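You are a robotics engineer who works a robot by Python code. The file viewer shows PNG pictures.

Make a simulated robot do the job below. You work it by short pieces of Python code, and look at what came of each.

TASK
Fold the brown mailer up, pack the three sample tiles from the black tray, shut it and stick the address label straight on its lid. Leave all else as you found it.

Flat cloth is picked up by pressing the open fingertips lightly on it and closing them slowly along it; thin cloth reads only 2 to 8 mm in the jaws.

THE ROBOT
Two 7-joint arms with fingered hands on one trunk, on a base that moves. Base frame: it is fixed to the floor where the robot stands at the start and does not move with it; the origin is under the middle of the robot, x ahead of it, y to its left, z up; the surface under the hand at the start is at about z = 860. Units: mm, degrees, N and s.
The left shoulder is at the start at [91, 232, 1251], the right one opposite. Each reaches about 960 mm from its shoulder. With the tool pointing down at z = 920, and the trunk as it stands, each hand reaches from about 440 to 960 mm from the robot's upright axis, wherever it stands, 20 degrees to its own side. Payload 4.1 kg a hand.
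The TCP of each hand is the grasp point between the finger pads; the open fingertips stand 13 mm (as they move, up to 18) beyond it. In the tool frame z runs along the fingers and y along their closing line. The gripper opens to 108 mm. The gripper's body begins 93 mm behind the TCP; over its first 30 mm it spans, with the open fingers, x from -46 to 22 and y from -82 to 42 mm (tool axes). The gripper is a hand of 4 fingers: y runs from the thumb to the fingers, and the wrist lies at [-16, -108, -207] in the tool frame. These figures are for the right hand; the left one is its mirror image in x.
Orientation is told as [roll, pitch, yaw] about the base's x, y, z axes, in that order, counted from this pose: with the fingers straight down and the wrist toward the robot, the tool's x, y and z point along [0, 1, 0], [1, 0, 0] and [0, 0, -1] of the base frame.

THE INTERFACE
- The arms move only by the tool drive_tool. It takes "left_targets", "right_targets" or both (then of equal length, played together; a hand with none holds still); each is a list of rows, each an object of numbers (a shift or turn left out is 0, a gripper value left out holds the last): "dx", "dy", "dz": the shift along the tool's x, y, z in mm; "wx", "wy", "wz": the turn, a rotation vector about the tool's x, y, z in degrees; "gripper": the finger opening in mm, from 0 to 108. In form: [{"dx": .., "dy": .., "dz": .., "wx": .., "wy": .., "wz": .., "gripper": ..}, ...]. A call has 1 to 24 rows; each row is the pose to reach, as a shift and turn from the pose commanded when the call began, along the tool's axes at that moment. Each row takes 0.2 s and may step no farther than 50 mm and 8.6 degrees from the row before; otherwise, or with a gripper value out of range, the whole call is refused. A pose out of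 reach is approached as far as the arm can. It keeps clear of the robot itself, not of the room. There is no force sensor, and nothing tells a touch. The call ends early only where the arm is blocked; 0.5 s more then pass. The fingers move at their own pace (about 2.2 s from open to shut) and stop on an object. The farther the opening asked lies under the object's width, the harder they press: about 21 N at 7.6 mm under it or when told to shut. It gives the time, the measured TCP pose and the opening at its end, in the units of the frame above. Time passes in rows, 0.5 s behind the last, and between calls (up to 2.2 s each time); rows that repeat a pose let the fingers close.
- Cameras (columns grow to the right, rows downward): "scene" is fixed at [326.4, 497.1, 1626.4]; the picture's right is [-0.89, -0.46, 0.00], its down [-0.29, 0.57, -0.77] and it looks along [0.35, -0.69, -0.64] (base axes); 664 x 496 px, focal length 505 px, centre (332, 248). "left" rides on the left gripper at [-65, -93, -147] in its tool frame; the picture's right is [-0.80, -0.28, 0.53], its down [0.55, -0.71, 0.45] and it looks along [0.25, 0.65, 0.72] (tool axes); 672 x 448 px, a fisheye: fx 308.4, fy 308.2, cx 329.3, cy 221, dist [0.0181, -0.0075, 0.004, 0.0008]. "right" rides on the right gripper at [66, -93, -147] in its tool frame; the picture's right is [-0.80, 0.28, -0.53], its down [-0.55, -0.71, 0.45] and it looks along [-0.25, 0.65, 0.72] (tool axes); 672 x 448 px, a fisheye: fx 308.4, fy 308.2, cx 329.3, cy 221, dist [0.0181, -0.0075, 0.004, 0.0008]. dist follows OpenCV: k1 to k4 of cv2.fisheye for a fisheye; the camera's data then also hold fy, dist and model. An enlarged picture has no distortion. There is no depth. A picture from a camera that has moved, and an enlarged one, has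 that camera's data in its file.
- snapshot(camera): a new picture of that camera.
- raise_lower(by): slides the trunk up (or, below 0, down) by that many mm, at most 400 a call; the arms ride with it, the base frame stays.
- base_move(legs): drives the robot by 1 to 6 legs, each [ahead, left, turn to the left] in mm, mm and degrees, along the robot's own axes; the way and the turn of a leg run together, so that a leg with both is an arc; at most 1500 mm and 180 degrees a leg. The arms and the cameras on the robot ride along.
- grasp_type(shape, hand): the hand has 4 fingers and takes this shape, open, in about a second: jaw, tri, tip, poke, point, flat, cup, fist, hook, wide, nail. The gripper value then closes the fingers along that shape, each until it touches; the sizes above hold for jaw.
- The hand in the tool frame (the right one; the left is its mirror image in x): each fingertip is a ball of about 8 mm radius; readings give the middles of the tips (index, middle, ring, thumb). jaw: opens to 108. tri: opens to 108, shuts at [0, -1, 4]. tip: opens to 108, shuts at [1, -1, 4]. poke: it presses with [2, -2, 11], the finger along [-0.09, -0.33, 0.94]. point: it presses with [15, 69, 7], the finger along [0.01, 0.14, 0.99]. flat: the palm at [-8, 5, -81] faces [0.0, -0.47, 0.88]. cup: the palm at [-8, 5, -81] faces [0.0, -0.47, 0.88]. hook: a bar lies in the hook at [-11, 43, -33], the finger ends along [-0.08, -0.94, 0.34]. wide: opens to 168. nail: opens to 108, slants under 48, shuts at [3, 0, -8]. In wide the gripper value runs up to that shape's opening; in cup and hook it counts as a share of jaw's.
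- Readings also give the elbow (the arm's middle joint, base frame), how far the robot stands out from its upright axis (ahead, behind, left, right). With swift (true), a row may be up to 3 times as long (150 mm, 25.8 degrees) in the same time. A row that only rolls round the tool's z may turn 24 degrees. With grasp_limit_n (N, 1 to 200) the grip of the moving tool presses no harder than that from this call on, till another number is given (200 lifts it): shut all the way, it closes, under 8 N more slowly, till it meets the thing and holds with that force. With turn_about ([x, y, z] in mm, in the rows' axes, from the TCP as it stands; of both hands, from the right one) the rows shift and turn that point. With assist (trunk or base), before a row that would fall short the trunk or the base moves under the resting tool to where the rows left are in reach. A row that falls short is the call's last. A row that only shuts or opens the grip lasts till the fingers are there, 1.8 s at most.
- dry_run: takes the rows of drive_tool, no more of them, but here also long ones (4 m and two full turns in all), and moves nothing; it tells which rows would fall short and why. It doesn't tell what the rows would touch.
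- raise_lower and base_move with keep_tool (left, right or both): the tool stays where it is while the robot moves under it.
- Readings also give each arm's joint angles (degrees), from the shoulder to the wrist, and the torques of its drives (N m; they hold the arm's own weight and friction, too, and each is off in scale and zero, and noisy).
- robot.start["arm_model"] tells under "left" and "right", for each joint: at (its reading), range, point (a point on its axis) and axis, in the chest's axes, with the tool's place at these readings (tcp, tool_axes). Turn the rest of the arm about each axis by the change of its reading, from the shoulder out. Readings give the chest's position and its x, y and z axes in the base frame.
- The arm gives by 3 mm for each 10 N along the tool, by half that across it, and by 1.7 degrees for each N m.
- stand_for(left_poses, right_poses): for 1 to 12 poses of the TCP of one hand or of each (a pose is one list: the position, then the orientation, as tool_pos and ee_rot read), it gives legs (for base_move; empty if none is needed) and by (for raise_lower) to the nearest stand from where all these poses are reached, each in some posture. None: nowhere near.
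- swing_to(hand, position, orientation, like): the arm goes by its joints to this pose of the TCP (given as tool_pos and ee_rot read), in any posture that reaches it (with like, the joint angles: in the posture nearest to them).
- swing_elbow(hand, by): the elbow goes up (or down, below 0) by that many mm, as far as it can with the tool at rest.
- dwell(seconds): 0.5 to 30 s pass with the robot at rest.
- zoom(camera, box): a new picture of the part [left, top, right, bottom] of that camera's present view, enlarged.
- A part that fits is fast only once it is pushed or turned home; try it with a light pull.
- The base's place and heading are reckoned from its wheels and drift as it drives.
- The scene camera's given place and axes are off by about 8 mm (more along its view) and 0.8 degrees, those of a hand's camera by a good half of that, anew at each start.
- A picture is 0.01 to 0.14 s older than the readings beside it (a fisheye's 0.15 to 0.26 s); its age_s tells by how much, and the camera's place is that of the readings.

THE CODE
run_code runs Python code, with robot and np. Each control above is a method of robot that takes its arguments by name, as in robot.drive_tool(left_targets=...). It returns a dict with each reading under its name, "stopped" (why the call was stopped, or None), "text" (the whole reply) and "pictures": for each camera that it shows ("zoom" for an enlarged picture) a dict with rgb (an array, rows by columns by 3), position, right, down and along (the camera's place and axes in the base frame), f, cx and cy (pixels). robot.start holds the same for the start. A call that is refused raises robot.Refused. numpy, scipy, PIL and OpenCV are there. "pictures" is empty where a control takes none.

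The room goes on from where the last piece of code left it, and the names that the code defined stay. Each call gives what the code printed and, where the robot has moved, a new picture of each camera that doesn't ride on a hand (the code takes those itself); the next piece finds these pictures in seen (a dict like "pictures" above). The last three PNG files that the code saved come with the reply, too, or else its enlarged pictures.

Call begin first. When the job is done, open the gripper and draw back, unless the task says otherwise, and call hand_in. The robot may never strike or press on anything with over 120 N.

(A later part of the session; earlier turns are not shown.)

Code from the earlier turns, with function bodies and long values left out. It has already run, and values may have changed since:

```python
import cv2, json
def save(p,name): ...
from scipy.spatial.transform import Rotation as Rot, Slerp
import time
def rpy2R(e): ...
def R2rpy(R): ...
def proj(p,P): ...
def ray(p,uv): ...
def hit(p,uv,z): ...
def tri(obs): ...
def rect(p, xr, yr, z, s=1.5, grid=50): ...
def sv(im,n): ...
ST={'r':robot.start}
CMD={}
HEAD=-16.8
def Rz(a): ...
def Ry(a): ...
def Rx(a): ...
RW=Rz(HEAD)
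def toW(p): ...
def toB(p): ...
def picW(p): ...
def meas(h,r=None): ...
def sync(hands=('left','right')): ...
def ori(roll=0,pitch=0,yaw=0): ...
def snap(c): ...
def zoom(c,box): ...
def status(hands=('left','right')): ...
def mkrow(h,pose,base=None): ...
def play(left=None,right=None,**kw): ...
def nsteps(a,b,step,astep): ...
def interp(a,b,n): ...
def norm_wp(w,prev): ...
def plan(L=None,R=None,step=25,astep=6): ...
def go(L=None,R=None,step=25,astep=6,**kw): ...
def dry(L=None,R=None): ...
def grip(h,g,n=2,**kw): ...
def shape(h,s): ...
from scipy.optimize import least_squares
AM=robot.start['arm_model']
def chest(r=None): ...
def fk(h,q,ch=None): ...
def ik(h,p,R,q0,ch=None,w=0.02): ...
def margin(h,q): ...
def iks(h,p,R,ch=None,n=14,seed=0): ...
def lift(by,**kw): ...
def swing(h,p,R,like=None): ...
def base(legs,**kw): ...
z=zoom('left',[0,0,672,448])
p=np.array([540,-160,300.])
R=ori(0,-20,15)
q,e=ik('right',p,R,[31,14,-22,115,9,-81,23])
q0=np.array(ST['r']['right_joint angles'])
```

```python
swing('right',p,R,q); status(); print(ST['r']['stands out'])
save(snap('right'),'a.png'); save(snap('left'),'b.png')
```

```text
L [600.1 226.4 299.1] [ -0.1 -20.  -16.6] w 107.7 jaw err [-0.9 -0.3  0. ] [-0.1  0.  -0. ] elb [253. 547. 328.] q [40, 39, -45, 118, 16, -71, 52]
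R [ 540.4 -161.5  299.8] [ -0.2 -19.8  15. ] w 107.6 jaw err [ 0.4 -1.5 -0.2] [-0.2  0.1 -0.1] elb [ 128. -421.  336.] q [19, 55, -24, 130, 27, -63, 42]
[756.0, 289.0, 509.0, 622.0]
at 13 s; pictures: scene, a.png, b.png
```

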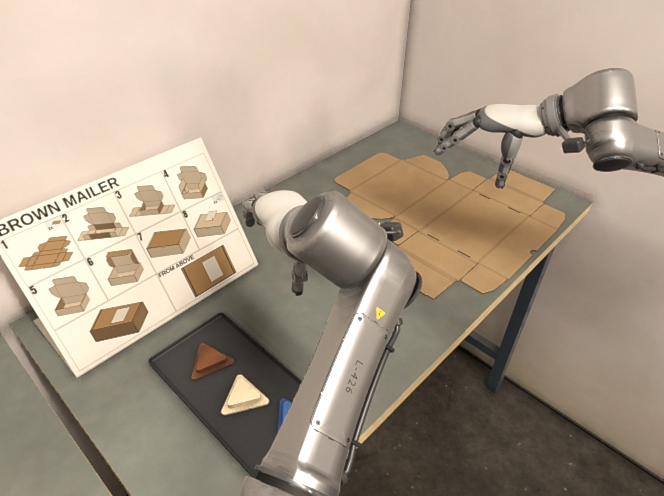

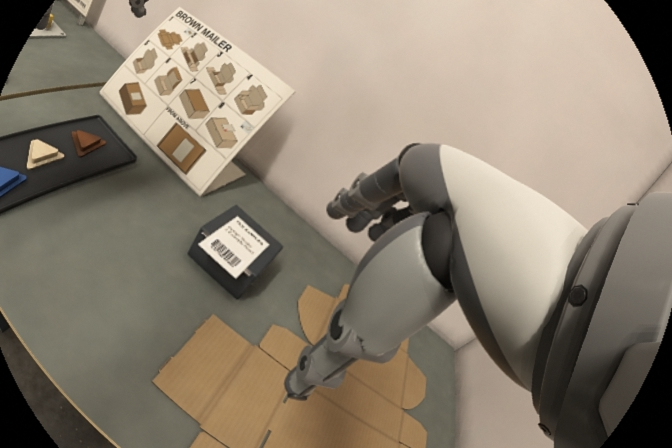

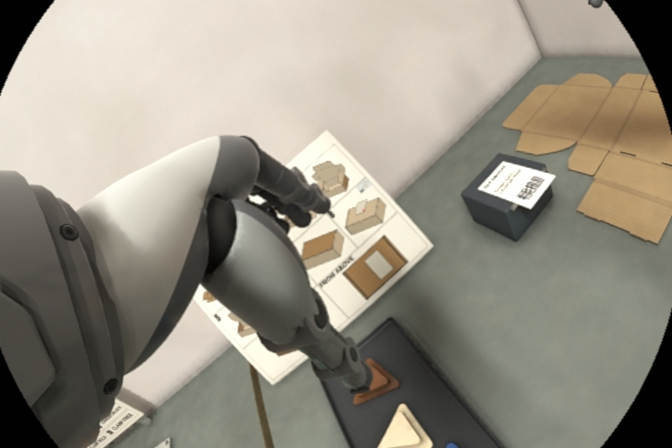

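```python
ims=[];SH={}
def shot(name):
    z=zoom('scene',[425,85,575,197]); SH[name]=(z,meas('right'),ST['r']['right_fingertips'])
    im=z['rgb'].copy(); cv2.putText(im,name,(10,30),0,1,(255,0,0),2); ims.append(im); print(name,ST['r']['right_width'],ST['r']['right_fingertips'])
shape('right','nail'); shot('nail open')
grip('right',48); shot('nail48')
grip('right',20); shot('nail20')
grip('right',0); shot('nail0')
def mont(ims,n=2,s=1):
    h=max(i.shape[0] for i in ims);w=max(i.shape[1] for i in ims)
    ims=[np.pad(i,((0,h-i.shape[0]),(0,w-i.shape[1]),(0,0))) for i in ims]
    while len(ims)%n: ims.append(np.zeros_like(ims[0]))
    m=np.vstack([np.hstack(ims[i:i+n]) for i in range(0,len(ims),n)])
    return m if s==1 else cv2.resize(m,None,fx=s,fy=s,interpolation=cv2.INTER_AREA)
sv(mont(ims,2,.8),'a.png'); ims=[]
shape('right','point'); shot('point')
shape('right','poke'); shot('poke')
shape('right','flat'); shot('flat')
shape('right','hook'); shot('hook')
sv(mont(ims,2,.8),'b.png'); ims=[]
shape('right','jaw'); grip('right',0); shot('jaw0')
shape('right','tip'); grip('right',0); shot('tip0')
shape('right','wide'); shot('wide')
shape('right','fist'); shot('fist')
sv(mont(ims,2,.8),'c.png'); ims=[]
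```

```text
nail open 100.4 [[0.7, 61.7, 2.6], [-9.0, -4.4, -48.3], [-27.1, -7.4, -53.4], [-6.9, -61.2, 1.9]]
nail48 50.0 [[-0.1, 32.1, -6.9], [-9.6, -3.7, -50.9], [-27.3, -8.2, -59.3], [-2.3, -32.7, -7.6]]
nail20 20.1 [[2.0, 17.5, -7.6], [-9.6, -3.7, -50.9], [-27.3, -8.2, -59.3], [0.2, -18.3, -7.6]]
nail0 0.0 [[4.0, 6.1, -8.1], [-9.3, -3.9, -55.3], [-27.3, -7.5, -63.3], [3.4, -3.4, -10.1]]
point 0.0 [[15.5, 71.2, -2.4], [-10.7, -7.0, -58.6], [-27.3, -10.9, -61.7], [11.4, 36.0, -28.9]]
poke 0.0 [[2.4, 5.2, 4.8], [-10.2, -3.5, -47.6], [-26.4, -8.1, -54.1], [6.2, 0.5, -40.1]]
flat 0.0 [[10.8, 100.1, -20.7], [-12.0, 108.0, -14.5], [-33.7, 94.4, -17.1], [15.2, 52.3, -28.8]]
hook 40.0 [[10.6, 52.9, -12.6], [-11.3, 43.3, -11.1], [-31.0, 39.9, -14.4], [12.2, 48.4, -25.8]]
jaw0 0.1 [[9.0, 3.2, 5.1], [-9.4, 1.1, 4.2], [-28.1, 4.1, 0.6], [1.2, -5.8, 2.9]]
tip0 0.1 [[2.8, 3.4, 3.8], [-9.5, -3.7, -52.7], [-27.0, -6.6, -62.1], [1.0, -6.7, 3.0]]
wide 153.4 [[7.1, 91.0, -18.5], [-9.2, 83.8, -13.4], [-28.6, 82.4, -17.5], [-9.3, -84.5, -10.1]]
fist 0.1 [[7.6, 17.2, -16.1], [-9.4, -7.8, -55.0], [-27.3, -10.6, -63.3], [8.3, 24.0, -29.7]]
at 37 s; pictures: scene, a.png, b.png, c.png
```

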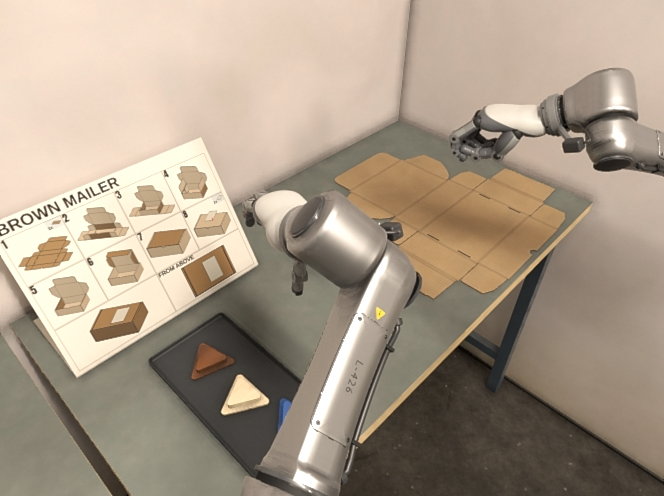

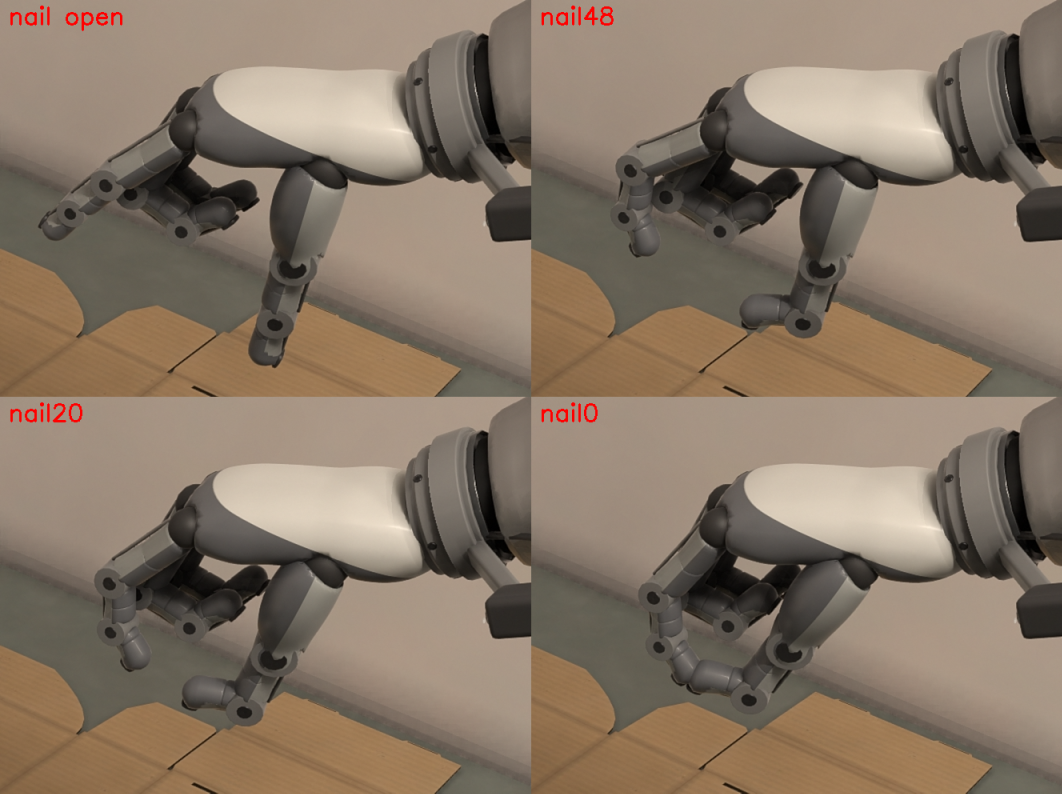

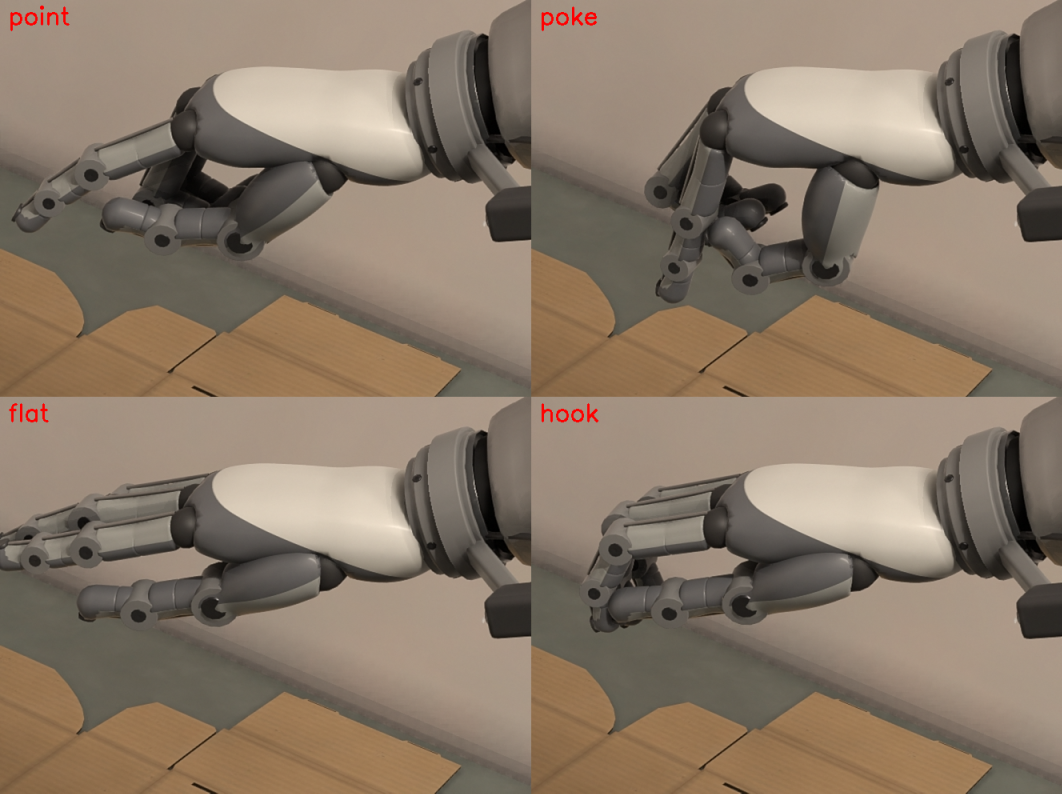

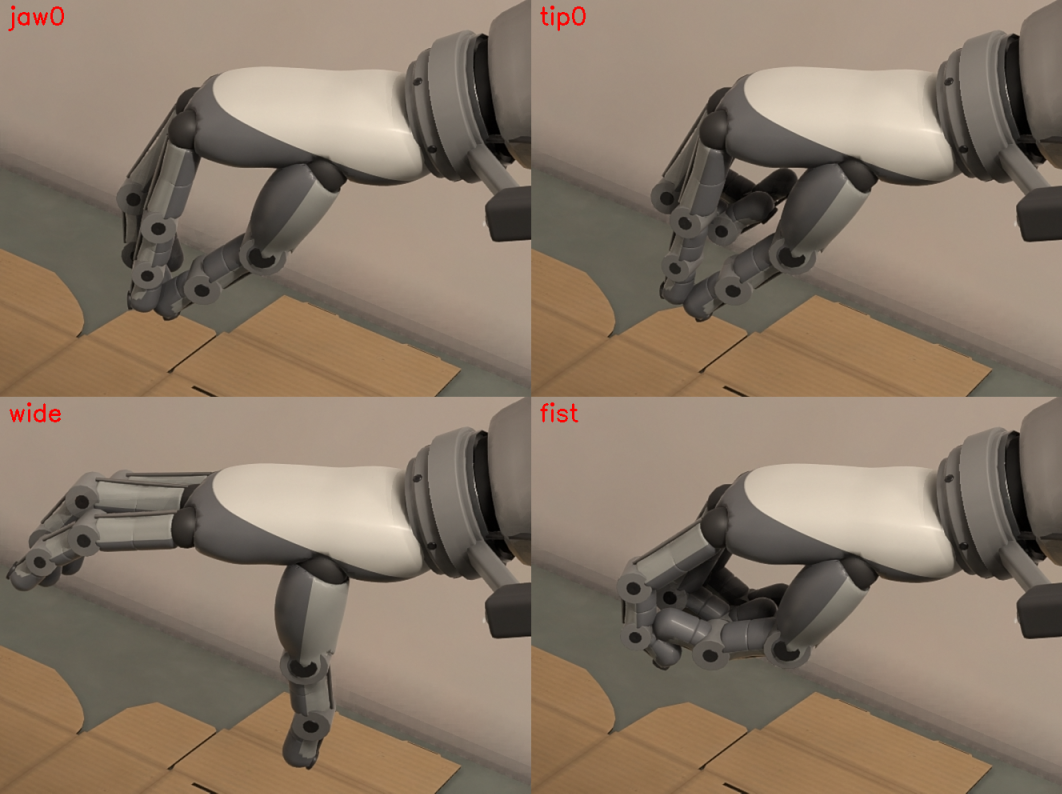

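```python
shape('right','jaw'); 
CAL={c:np.zeros(6) for c in('left','right','scene')}
def corr(p,cal=None):
    c=p['cam']; x=(cal or CAL)[c]; q=dict(p); raw=p['raw']; T=p['T']
    dR=T@Rot.from_rotvec(np.radians(x[3:])).as_matrix()@T.T
    q['position']=raw['position']+T@x[:3]
    for k in('right','down','along'): q[k]=dR@raw[k]
    return q
def wrap(p,c):
    p=picW(p); p['cam']=c; p['raw']={k:p[k].copy() for k in('position','right','down','along')}
    p['T']=np.eye(3) if c=='scene' else meas(c)[1]
    return corr(p)
def snap(c): return wrap(robot.snapshot(camera=c)['pictures'][c],c)
def zoom(c,box): return wrap(robot.zoom(camera=c,box=[int(round(b)) for b in box])['pictures']['zoom'],c)
def look(c,P,size,base=None):
    b=base or snap(c); uv=proj(b,P)[0]; d=np.linalg.norm(np.array(P)-b['position']); hw=b['f']*size/2/d
    H,Wd=b['rgb'].shape[:2]
    if not(0<uv[0]<Wd and 0<uv[1]<H): return None
    hh=hw*(.75 if c=='scene' else 1)
    box=[max(0,uv[0]-hw),max(0,uv[1]-hh),min(Wd,uv[0]+hw),min(H,uv[1]+hh)]
    return zoom(c,box)
VIEWS=[]
def calshots(c):
    robot.dwell(seconds=.5); b=snap(c); n=0
    for nm,P,s in(('label',[800,-50,60],220),('card',[930,270,110],400),('blank',[620,-300,0],450)):
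        z=look(c,P,s,b)
        if z is not None: z['nm']=nm; VIEWS.append(z); n+=1
    return n
calshots('scene'); calshots('left'); calshots('right')
for (pl,ol,pr,orr) in [([640,230,230],(0,-10,20),[650,-200,220],(0,-5,30)),
                     ([700,160,200],(15,0,-30),[720,-170,190],(-15,5,0)),
                     ([620,380,250],(-20,-20,10),[620,-100,260],(20,-15,45))]:
    d=dry(L=[(pl,ori(*ol))],R=[(pr,ori(*orr))]); print(d['text'][:200].split('\n')[0])
    ok=go(L=[(pl,ori(*ol))],R=[(pr,ori(*orr))],step=35,astep=7); status(); print(ST['r']['stands out'])
    calshots('left'); calshots('right')
    if not ok: break
sv(mont([v['rgb'] for v in VIEWS],6,.3),'a.png')
```

```text
every row is in reach
L [639.9 228.5 231.3] [  0.  -10.   20.3] w 107.7 jaw err [-0.1 -1.5  1.3] [-0.  -0.   0.3] elb [293. 436. 302.] q [45, 22, -47, 96, 3, -95, 73]
R [ 650.8 -198.7  218.8] [ 0.2 -5.  30.1] w 104.0 jaw err [ 0.8  1.3 -1.2] [0.2 0.1 0.1] elb [ 225. -399.  388.] q [39, 55, -37, 96, 61, -54, 8]
[810.0, 289.0, 394.0, 599.0]
every row is in reach
L [701.1 160.9 200.3] [ 15.1  -0.2 -29.9] w 107.7 jaw err [1.1 0.9 0.3] [-0.  -0.2  0.1] elb [342. 421. 369.] q [58, 23, -57, 79, 29, -67, 30]
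R [ 719.8 -168.2  188.4] [-15.2   5.    0.1] w 104.0 jaw err [-0.2  1.8 -1.6] [-0.2 -0.   0.1] elb [ 314. -277.  377.] q [53, 36, -49, 75, 30, -75, 38]
[884.0, 289.0, 381.0, 480.0]
every row is in reach
L [619.2 380.5 251.8] [-20.1 -20.   10.2] w 107.7 jaw err [-0.8  0.5  1.8] [-0.1 -0.   0.2] elb [156. 592. 279.] q [22, 42, -27, 113, 15, -57, 62]
R [ 619.6 -100.5  260.1] [ 19.9 -14.9  44.8] w 104.0 jaw err [-0.4 -0.5  0.1] [-0.1  0.  -0.2] elb [ 242. -370.  369.] q [40, 49, -26, 92, 92, -60, -13]
[780.0, 289.0, 560.0, 575.0]
at 50 s; pictures: scene, a.png
```

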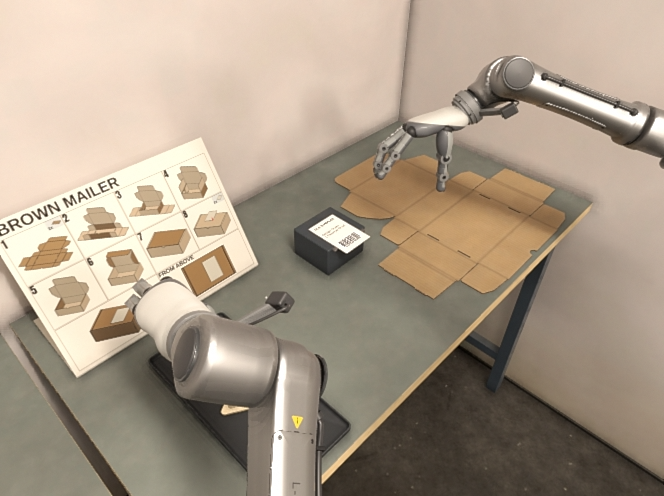

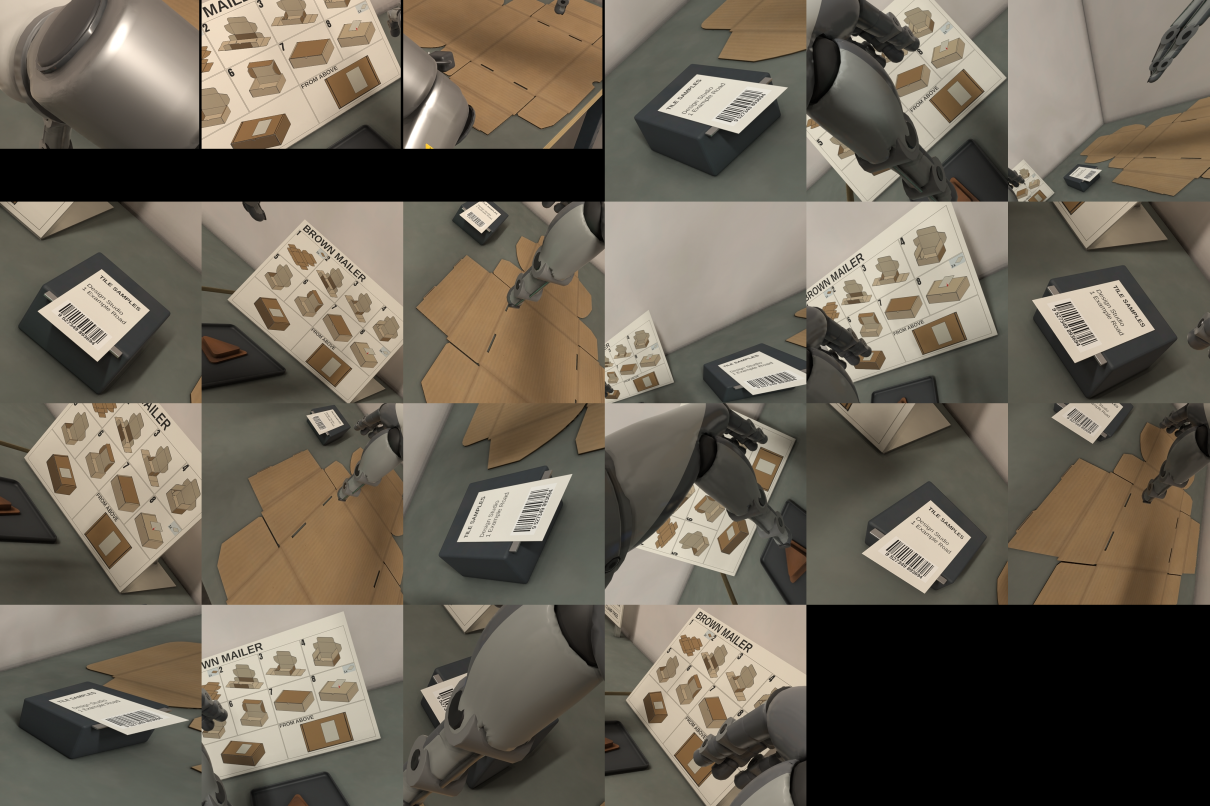

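```python
calshots('scene')
sift=cv2.SIFT_create(nfeatures=1500,contrastThreshold=0.03)
def feats(v):
    if 'kp' not in v:
        g=cv2.cvtColor(v['rgb'],cv2.COLOR_RGB2GRAY); k,d=sift.detectAndCompute(g,None); v['kp']=np.array([x.pt for x in k]); v['de']=d
    return v['kp'],v['de']
def rays(p,uv):
    d=((uv[:,0]-p['cx'])/p['f'])[:,None]*p['right']+((uv[:,1]-p['cy'])/p.get('fy',p['f']))[:,None]*p['down']+p['along']
    return d/np.linalg.norm(d,axis=1)[:,None]
def gap(a,ua,b,ub):
    da,db=rays(a,ua),rays(b,ub); n=np.cross(da,db); nn=np.linalg.norm(n,axis=1); t=b['position']-a['position']
    s=np.einsum('ij,ij->i',np.cross(t,db),n)/nn**2
    return n@t/nn, a['position']+da*s[:,None], nn
PAIRS=[];bf=cv2.BFMatcher()
for i,a in enumerate(VIEWS):
    for j,b in enumerate(VIEWS[:i]):
        if np.linalg.norm(a['position']-b['position'])<40: continue
        ka,da=feats(a);kb,db=feats(b)
        if len(ka)<10 or len(kb)<10: continue
        m=[x for x,y in bf.knnMatch(da,db,k=2) if x.distance<.75*y.distance]
        if len(m)<10: continue
        ua=ka[[x.queryIdx for x in m]];ub=kb[[x.trainIdx for x in m]]
        Hh,inl=cv2.findHomography(ua,ub,cv2.RANSAC,1.5)
        if Hh is None or inl.sum()<10: continue
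        k=inl.ravel()>0; ua,ub=ua[k],ub[k]; g,X,nn=gap(a,ua,b,ub)
        if np.median(abs(g))>40 or np.median(X[:,0])<700 or np.median(X[:,2])>330: continue
        k=np.random.permutation(len(ua))[:30]
        PAIRS.append((i,j,ua[k],ub[k]))
print(len(PAIRS))
def res(x,prior=True):
    cal={'left':x[:6],'right':x[6:12],'scene':x[12:]}; V=[corr(v,cal) for v in VIEWS]
    r=[gap(V[i],ua,V[j],ub)[0]/np.sqrt(len(ua))/0.6 for i,j,ua,ub in PAIRS]
    if prior: r.append(x/np.array([3,3,3,.4,.4,.4]*2+[12,12,10,.8,.8,1.2]))
    return np.concatenate(r)
s=least_squares(res,np.zeros(18),loss='soft_l1',f_scale=1.)
print(s.x.reshape(3,6).round(2)); print(np.sqrt(np.diag(np.linalg.inv(s.jac.T@s.jac))).reshape(3,6).round(2))
print('rms mm before',np.sqrt((res(np.zeros(18),False)**2).sum()/len(PAIRS))*.6,'after',np.sqrt((res(s.x,False)**2).sum()/len(PAIRS))*.6)
CAL={'left':s.x[:6],'right':s.x[6:12],'scene':s.x[12:]}
V=[corr(v) for v in VIEWS]
print([(V[i]['cam'][0]+V[j]['cam'][0],round(float(np.median(gap(V[i],ua,V[j],ub)[0])),1)) for i,j,ua,ub in PAIRS])
```

```text
66
[[  2.43   0.39 -10.42   0.43  -0.26  -0.09]
 [  0.95   2.98  -8.25   0.22  -0.08   0.35]
 [  3.17   1.98  16.22   0.42   1.26   0.77]]
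[[1.25 1.01 1.15 0.1  0.1  0.13]
 [1.13 0.74 0.99 0.09 0.06 0.07]
 [6.46 6.63 6.01 0.23 0.43 0.32]]
rms mm before 8.677126375154991 after 3.3228862645661255
[('ls', -0.3), ('ls', -0.1), ('rs', 0.0), ('rl', 0.1), ('rl', -0.2), ('ls', -0.2), ('ll', -0.7), ('ll', -0.0), ('ll', -0.1), ('lr', -0.0), ('ls', -0.4), ('ll', -0.4), ('ll', -0.2), ('lr', 0.2), ('rr', -0.4), ('rr', -0.5), ('rs', 0.0), ('rl', 0.0), ('rl', -0.3), ('rr', -0.7), ('rl', 0.1), ('rl', 0.2), ('rr', -0.3), ('rr', -0.5), ('ll', -0.8), ('ll', -0.5), ('ls', 0.5), ('ll', 0.2), ('lr', -0.0), ('rr', -0.2), ('rr', -0.2), ('rr', 0.5), ('rr', 0.3), ('rr', -0.2), ('rr', -0.3), ('rr', 0.5), ('rr', 0.3), ('ll', -0.3), ('ls', -0.1), ('ll', -0.6), ('ll', -0.5), ('lr', -0.6), ('ll', -0.9), ('ll', -1.1), ('lr', -1.2), ('ll', -0.2), ('rr', -0.1), ('rr', 0.5), ('rs', 0.2), ('rl', 0.2), ('rr', -0.5), ('rl', 11.6), ('rl', 0.9), ('rl', -0.2), ('rl', -0.7), ('sl', 0.3), ('sr', 0.2), ('sl', -0.3), ('sl', -0.2), ('sr', -0.0), ('sl', -0.1), ('sl', -0.4), ('sr', 0.0), ('sl', 0.7), ('sl', -0.0), ('sr', 0.2)]
at 51 s; pictures: scene, 107_zoom.png, 108_zoom.png, 109_zoom.png
```

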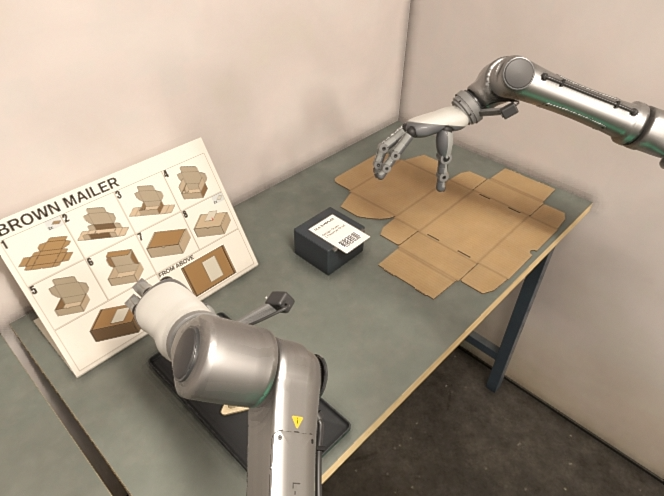

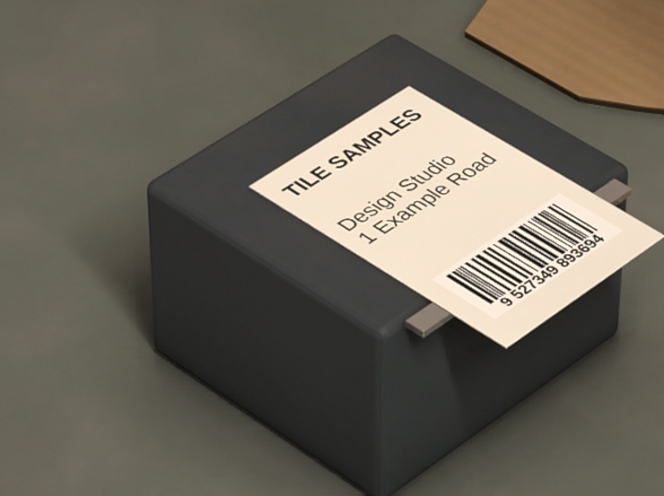

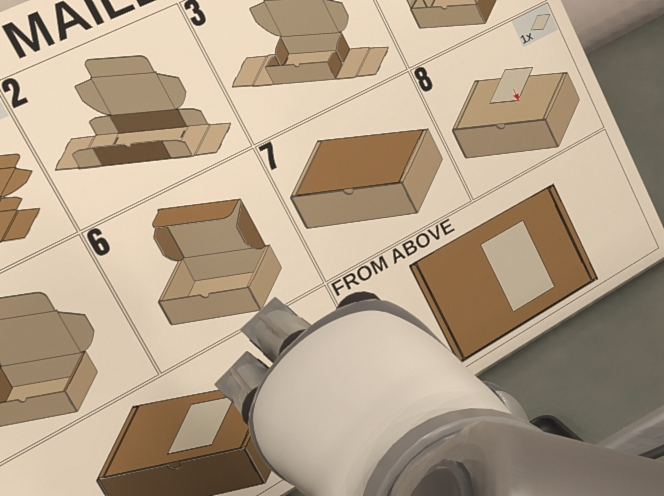

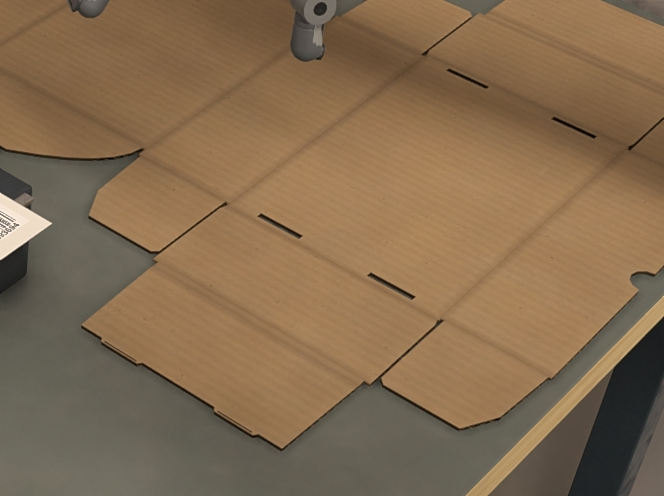

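```python
PAIRS=[P for P in PAIRS if np.abs(gap(V[P[0]],P[2],V[P[1]],P[3])[0]).max()<4]
s=least_squares(res,s.x,loss='soft_l1',f_scale=1.); print(s.x.reshape(3,6).round(2),len(PAIRS))
CAL={'left':s.x[:6],'right':s.x[6:12],'scene':s.x[12:]}
def tips(h,r=None):
    r=r or ST['r']; p,R=meas(h,r); return p+np.array(r[h+'_fingertips'])@R.T
def circ(im,p,P,rad,col):
    uv=proj(p,P)[0]; d=np.linalg.norm(P-p['position']); cv2.circle(im,(int(uv[0]*16),int(uv[1]*16)),int(16*p['f']*rad/d),col,1,cv2.LINE_AA,4)
ims=[]
Z={c:np.zeros(6) for c in CAL}
for h in('left','right'):
    z=look(h,meas(h)[0],130); im=z['rgb'].copy()
    for t in tips(h): circ(im,z,t,8,(0,255,0)); circ(im,corr(z,Z),t,8,(255,0,0))
    ims.append(im)
sv(mont(ims,2,.9),'a.png')
ims=[]
for c,h in(('left','right'),('scene','right')):
    z=look(c,meas(h)[0],200); im=z['rgb'].copy()
    for t in tips(h): circ(im,z,t,8,(0,255,0)); circ(im,corr(z,Z),t,8,(255,0,0))
    ims.append(im)
sv(mont(ims,2,.9),'b.png')
```

```text
[[ 2.89 -0.16 -9.56  0.37 -0.29 -0.12]
 [ 1.16  3.45 -8.98  0.32 -0.09  0.33]
 [ 1.9   0.52 15.42  0.43  1.22  0.89]] 63
Traceback (most recent call last):
  File "code15", line 18, in <module>
    z=look(c,meas(h)[0],200); im=z['rgb'].copy()
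                                 ~^^^^^^^
TypeError: 'NoneType' object is not subscriptable
at 51 s; pictures: a.png
```

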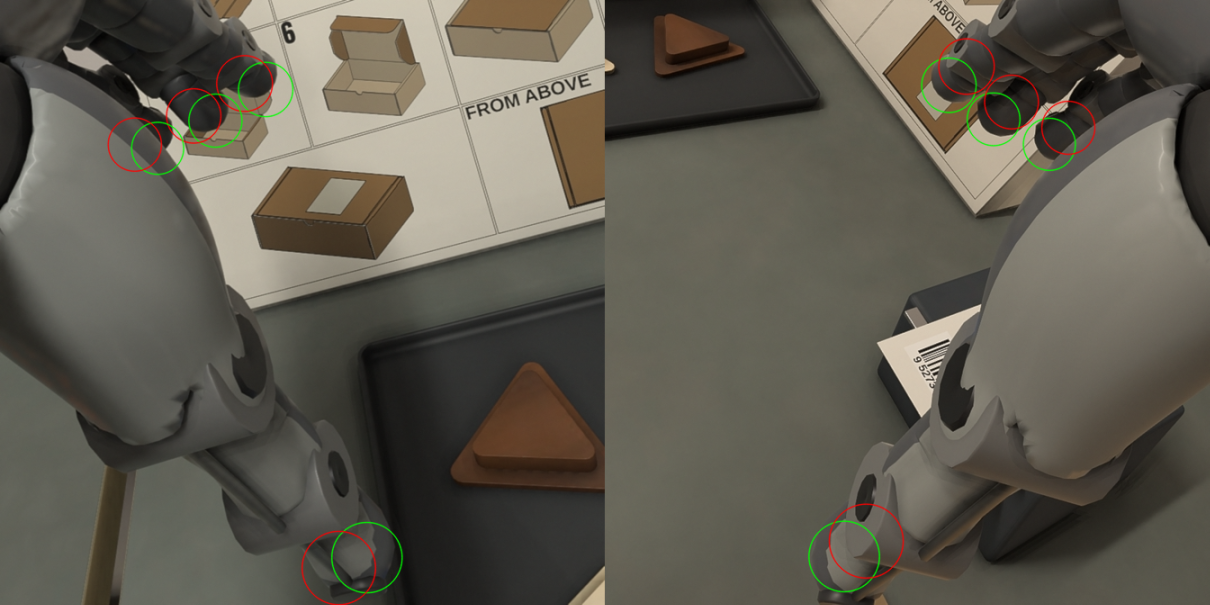

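```python
shape('left','poke')
go(L=[([600,150,150],ori(0,-10,-20)),([600,100,40],ori(0,0,-20))],R=[([600,-250,220],ori(0,-10,15))],step=35,astep=7); status()
def ft(h): return np.array(ST['r'][h+'_fingertips'])
def probe(h,d,n,step=1.5,lim=2.5,fi=0,verbose=True):
    d=np.array(d,float); f0=ft(h); e0=meas(h)[0]-CMD[h][0]
    for k in range(n):
        go(**{h[0].upper():[CMD[h][0]+d*step]})
        df=ft(h)-f0; e=meas(h)[0]-CMD[h][0]-e0
        if verbose: print(k,'tip',tips(h)[fi].round(1),'df',df[fi].round(1),'e',e.round(1))
        if np.linalg.norm(df[fi]@meas(h)[1].T+e)>lim: return True
    return False
go(L=[[600,100,24]]); t=time.time()
probe('left',[0,0,-1],14); print(time.time()-t)
z=look('scene',[600,100,20],160); save(z,'a.png')
```

```text
L [595.9  99.8  40.5] [ -0.1   0.  -19.7] w 0.0 poke err [-4.1 -0.2  0.5] [-0.1  0.   0.3] elb [260. 397. 259.] q [40, 15, -58, 79, 15, -60, 47]
R [ 598.2 -250.6  217.8] [  0.2 -10.   14.9] w 104.0 jaw err [-1.8 -0.6 -2.2] [ 0.2  0.1 -0.1] elb [ 146. -427.  351.] q [23, 57, -26, 108, 43, -55, 27]
0 tip [597.1  97.9  21.5] df [0. 0. 0.] e [-0.  -0.5  0.8]
1 tip [599.   98.9  20.2] df [0. 0. 0.] e [1.8 0.5 1. ]
2 tip [597.2  98.8  17.7] df [0. 0. 0.] e [0.1 0.3 0. ]
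3 tip [598.7  97.2  15.9] df [0. 0. 0.] e [ 1.6 -1.2 -0.3]
4 tip [598.1  96.5  13.9] df [0. 0. 0.] e [ 1.  -1.9 -0.8]
5 tip [599.   97.9  13.8] df [0. 0. 0.] e [ 1.8 -0.5  0.6]
6 tip [596.9  98.4  10.7] df [0. 0. 0.] e [-0.2 -0.1 -1. ]
7 tip [597.6  99.4   9.8] df [0. 0. 0.] e [ 0.4  1.  -0.4]
8 tip [598.4  98.8   8.3] df [-0.1 -1.   0. ] e [ 2.3  0.2 -0.4]
9 tip [599.6  98.2   9.2] df [ 0.5 -0.5  0.1] e [ 2.8 -0.8  2.1]
6.797429084777832
at 62 s; pictures: scene, a.png
```

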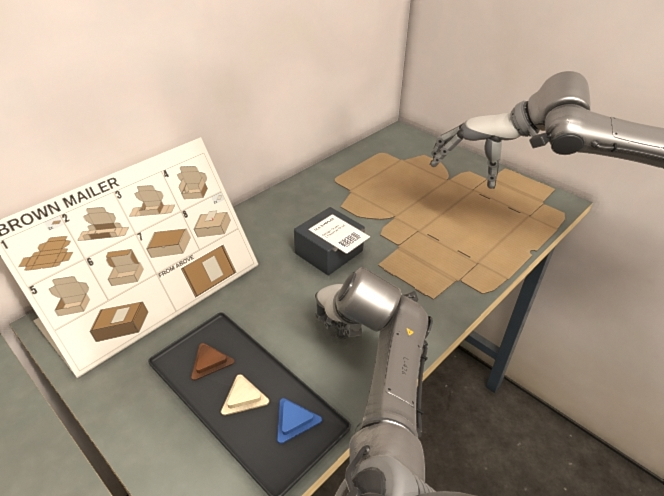

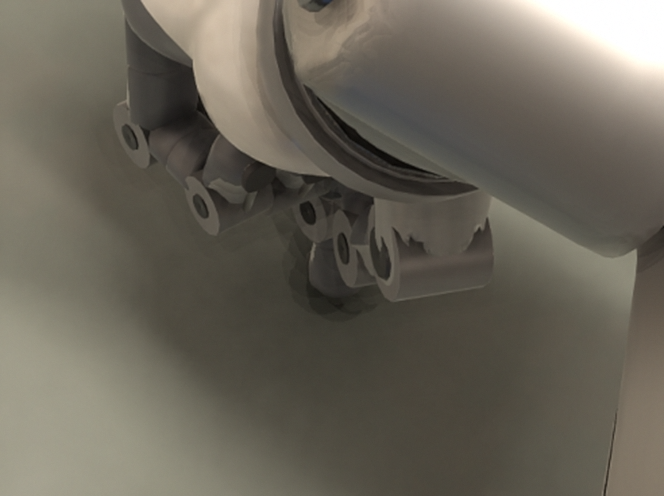

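```python
go(L=[[600,100,120]])
def trim(hs=('left','right'),n=4):
    if isinstance(hs,str): hs=(hs,)
    acc={h:[] for h in hs}
    for k in range(n):
        go(**{h[0].upper():[CMD[h][0]+np.array([0,0,1.0 if k%2==0 else -1.0])] for h in hs})
        for h in hs:
            p,R=meas(h); acc[h].append(np.r_[p-CMD[h][0],Rot.from_matrix(R@CMD[h][1].T).as_rotvec()])
    for h in hs:
        e=np.mean(acc[h],0); CMD[h]=(CMD[h][0]+e[:3],Rot.from_rotvec(e[3:]).as_matrix()@CMD[h][1]); print('trim',h,e[:3].round(1),np.degrees(e[3:]).round(2))
trim()
go(L=[([560,250,200],ori(0,-10,-10))],R=[([700,-380,260],ori(0,10,0))],step=35,astep=7); status(); print(ST['r']['stands out'])
robot.dwell(seconds=.5)
b=snap('right'); save(b,'a.png')
zb=look('right',[700,-350,0],700,b); zb['nm']='blank'; VIEWS.append(zb)
sv(rect(zb,(420,1020),(-700,-80),3,s=1.6),'b.png')
zs=look('scene',[700,-380,0],650); sv(rect(zs,(420,1020),(-700,-80),3,s=1.6),'c.png')
```

```text
trim left [-2.1  1.   0.6] [-0.09  0.03  0.3 ]
trim right [-0.9 -1.6 -0.2] [ 0.16 -0.01 -0.07]
L [559.5 248.9 201.4] [  0.1  -9.9 -10.4] w 0.0 poke err [-0.5 -1.1  1.4] [ 0.1  0.1 -0.4] elb [212. 543. 279.] q [32, 35, -46, 117, 12, -77, 53]
R [ 699.5 -377.3  258.9] [-0.2 10.1  0.3] w 104.0 jaw err [-0.5  2.7 -1.1] [-0.2  0.1  0.3] elb [ 285. -368.  442.] q [53, 53, -34, 63, 60, -72, 12]
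[865.0, 289.0, 500.0, 568.0]
at 68 s; pictures: scene, a.png, b.png, c.png
```

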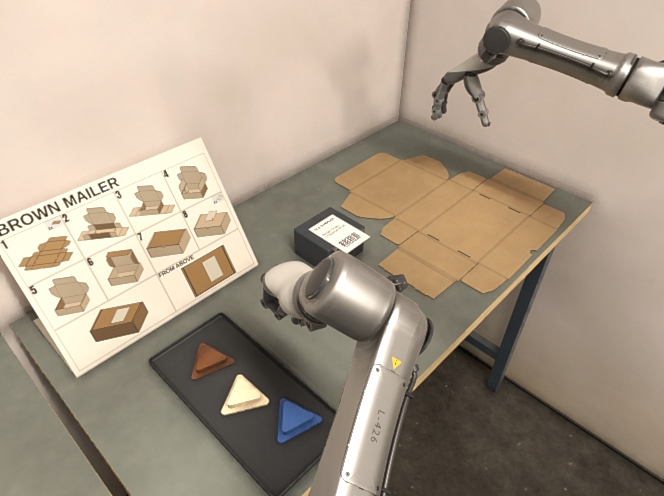

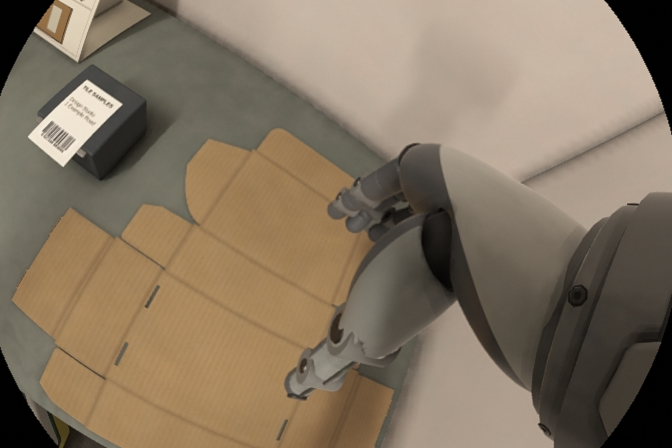

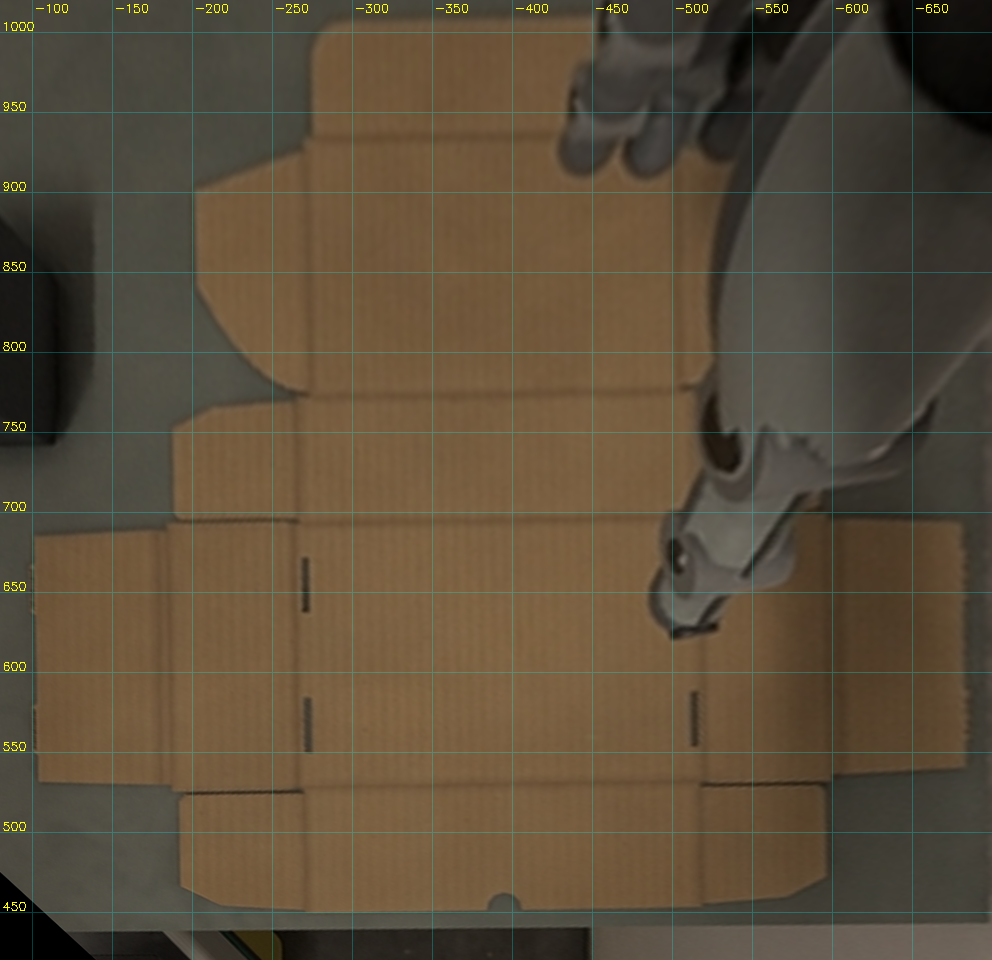

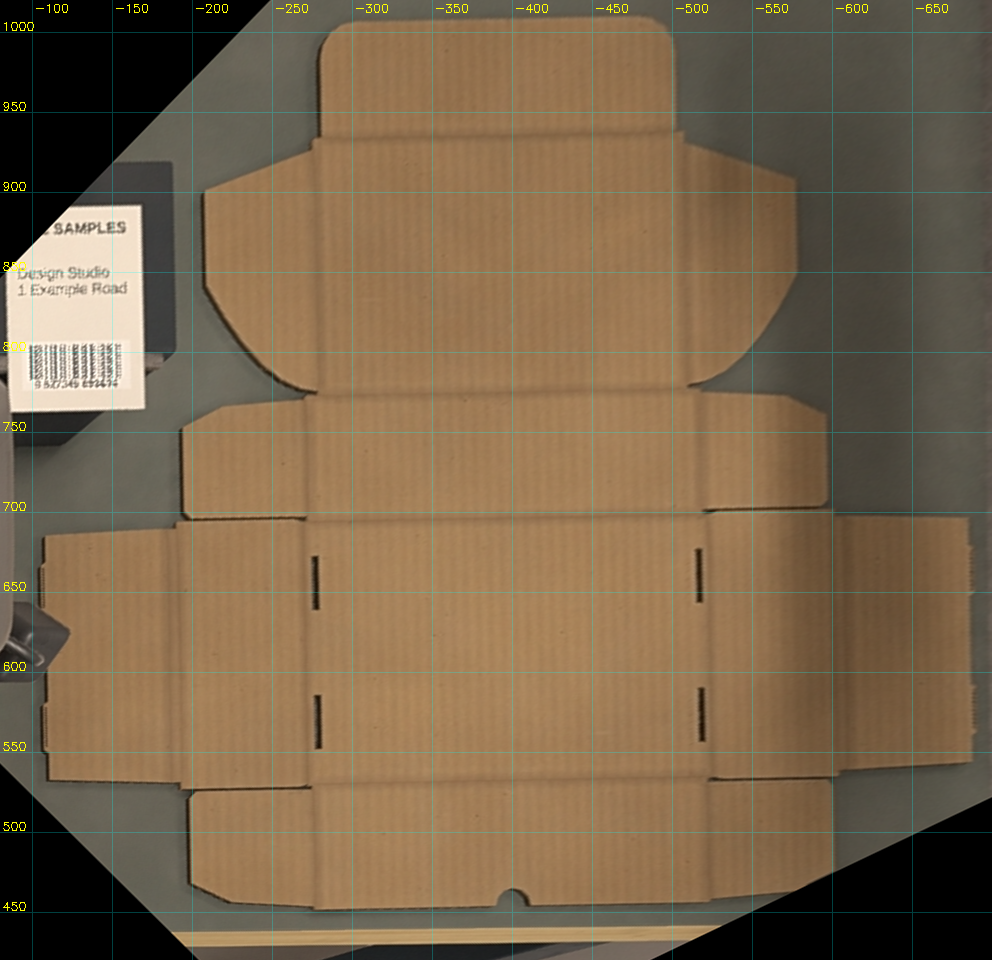

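```python
def rectp(p,o,ex,ey,ur,vr,s=2,grid=20):
    # plane picture: columns along ex (ur), rows along ey (vr)
    us=np.arange(ur[0],ur[1],np.sign(ur[1]-ur[0])/s); vs=np.arange(vr[0],vr[1],np.sign(vr[1]-vr[0])/s)
    U,Vv=np.meshgrid(us,vs); P=np.array(o,float)+U.ravel()[:,None]*np.array(ex,float)+Vv.ravel()[:,None]*np.array(ey,float)
    uv=proj(p,P).reshape(U.shape+(2,)).astype(np.float32); im=cv2.remap(p['rgb'],uv[...,0],uv[...,1],cv2.INTER_CUBIC)
    if grid:
        ov=im.copy(); T=[]
        for u in np.arange(np.ceil(min(ur)/grid)*grid,max(ur),grid):
            c=int(round(abs(u-ur[0])*s)); cv2.line(ov,(c,0),(c,im.shape[0]),(0,255,255),1); T.append(('%d'%u,(c+2,11)))
        for v in np.arange(np.ceil(min(vr)/grid)*grid,max(vr),grid):
            c=int(round(abs(v-vr[0])*s)); cv2.line(ov,(0,c),(im.shape[1],c),(0,255,255),1); T.append(('%d'%v,(2,c-2)))
        im=cv2.addWeighted(ov,.22,im,.78,0)
        for t,xy in T: cv2.putText(im,t,xy,0,.36,(255,255,0),1)
    return im
ims=[]
for nm in['nail48','nail open','point','poke','jaw0','flat']:
    z,(p,R),f=SH[nm]; z=dict(z); z['cam']='scene'; z['raw']={k:z[k] for k in('position','right','down','along')}; z['T']=np.eye(3); z=corr(z)
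    im=rectp(z,p+R[:,0]*12,R[:,1],R[:,2],(110,-130),(-170,30),s=2.0)
    for t in (f[0],f[3]): cv2.circle(im,(int((110-t[1])*2),int((t[2]+170)*2)),16,(0,255,0),1)
    cv2.putText(im,nm,(40,390),0,.7,(255,0,0),2); ims.append(im)
sv(mont(ims,3),'a.png')
```

```text
at 68 s; pictures: a.png
```

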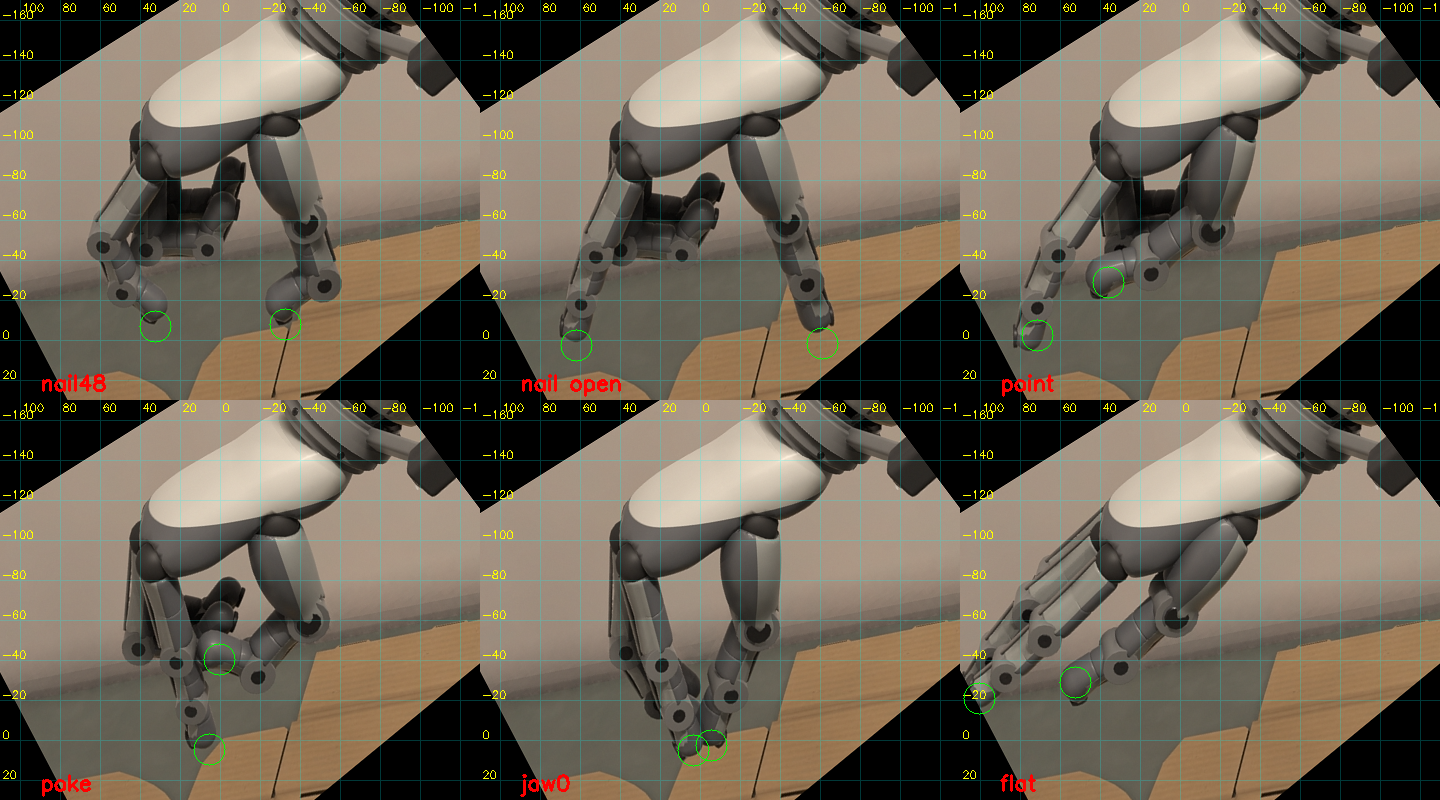

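```python
def nullv(h,q):
    q=np.array(q,float);p,R,_=fk(h,q);J=np.zeros((6,7))
    for i in range(7):
        d=q.copy();d[i]+=.01;p2,R2,_=fk(h,d);J[:,i]=np.r_[p2-p,3*Rot.from_matrix(R2@R.T).as_rotvec(degrees=True)]/.01
    return np.linalg.svd(J)[2][-1]
def ik2(h,p,R,q0,ch=None,pw=2):
    rg=np.array(AM[h]['range']);c=rg.mean(1);hf=(rg[:,1]-rg[:,0])/2
    def f(q):
        pp,RR,_=fk(h,q,ch); return np.r_[pp-p,3*Rot.from_matrix(RR@R.T).as_rotvec(degrees=True),1.0*np.abs((q-c)/hf)**(pw/2)*np.sign(q-c)]
    s=least_squares(f,np.clip(q0,rg[:,0]+1,rg[:,1]-1),bounds=(rg[:,0],rg[:,1]),max_nfev=150)
    return s.x,np.linalg.norm(s.fun[:6])
for h,q in [('right',[19,55,-24,130,27,-63,42]),('right',[39,55,-37,96,61,-54,8]),('right',[53,36,-49,75,30,-75,38]),('right',[23,57,-26,108,43,-55,27]),('left',[40,15,-58,79,15,-60,47]),('left',[32,35,-46,117,12,-77,53])]:
    p,R,_=fk(h,q); print(q,[ik2(h,p,R,q,pw=pw)[0].round().astype(int).tolist() for pw in(2,4)])
print(dry(R=[([613,-392,80],ori(0,0,-10)),([613,-392,12],ori(0,0,-10)),([550,-320,12],ori(0,0,-10))])['text'])
```

```text
[19, 55, -24, 130, 27, -63, 42] [[24, 67, -36, 130, 24, -54, 56], [32, 74, -49, 129, 19, -48, 68]]
[39, 55, -37, 96, 61, -54, 8] [[42, 59, -45, 96, 63, -49, 11], [45, 61, -49, 97, 64, -46, 13]]
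[53, 36, -49, 75, 30, -75, 38] [[52, 35, -47, 75, 29, -76, 37], [61, 43, -68, 77, 40, -68, 49]]
[23, 57, -26, 108, 43, -55, 27] [[28, 66, -39, 108, 43, -46, 37], [32, 69, -46, 108, 42, -42, 42]]
[40, 15, -58, 79, 15, -60, 47] [[41, 16, -60, 79, 16, -59, 49], [46, 20, -69, 80, 19, -57, 57]]
[32, 35, -46, 117, 12, -77, 53] [[35, 39, -51, 117, 13, -75, 59], [39, 43, -57, 118, 14, -73, 65]]
every row is in reach
right fingertips at the last pose, as now bent (base frame): [[493.0, -485.0, 868.0], [485.0, -501.0, 868.0], [478.0, -518.0, 873.0], [378.0, -444.0, 871.0]]
at 68 s; pictures: scene
```

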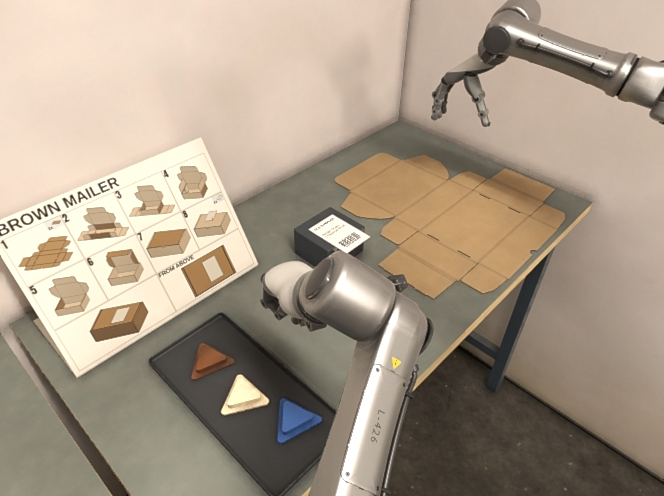

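```python
def pred(h,poses,ch=None,q=None):
    q=np.array(ST['r'][h+'_joint angles']) if q is None else q
    for w in poses:
        q,e=ik2(h,np.array(w[0],float),w[1],q,ch); pts=fk(h,q,ch)[2]
        print(h[0],np.round(w[0]),R2rpy(w[1]).round(),'e',round(e,1),'q',q.round().astype(int).tolist(),'m',round(margin(h,q)),'elb',pts[3].round(),'wr',pts[5].round())
    return q
grip('right',108)
Rh=ori(0,0.8,0)
pred('right',[([680,-392,14],Rh),([550,-325,14],Rh)])
go(R=[([680,-392,60],Rh),([680,-392,20],Rh)]); status(['right']); print(tips('right').round(1))
probe('right',[0,0,-1],8,lim=3.0); print(tips('right').round(1),ft('right'))
```

```text
r [ 680 -392   14] [0. 1. 0.] e 0.0 q [41, 39, -33, 42, 56, -38, -1] m 40 elb [ 264. -313.  331.] wr [ 575. -408.  222.]
r [ 550 -325   14] [0. 1. 0.] e 0.0 q [18, 53, -40, 87, 31, -42, 40] m 57 elb [ 123. -408.  314.] wr [ 445. -341.  222.]
R [ 680.5 -388.8   19.2] [-0.1  0.7  0.1] w 104.0 jaw err [ 0.5  3.2 -0.8] [-0.1 -0.1  0.1] elb [ 253. -328.  329.] q [39, 41, -36, 48, 55, -38, 5]
[[ 741.6 -380.7   15.1]
 [ 742.4 -398.7   13.3]
 [ 742.6 -416.7   18.2]
 [ 619.6 -395.6   19.2]]
0 tip [ 743.4 -382.6   14.7] df [0. 0. 0.] e [ 1.8 -1.9  1.1]
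1 tip [ 741.8 -382.1   13.5] df [0. 0. 0.] e [ 0.2 -1.4  1.4]
2 tip [ 742.1 -382.7   13.1] df [0. 0. 0.] e [ 0.5 -2.   2.5]
[[ 742.1 -382.7   13.1]
 [ 742.9 -400.7   11.3]
 [ 743.1 -418.7   16.2]
 [ 620.1 -397.6   17.2]] [[  8.   61.1   3.3]
 [-10.   61.9   5.2]
 [-28.   62.    0.3]
 [ -6.7 -60.9   0.8]]
at 74 s; pictures: scene
```

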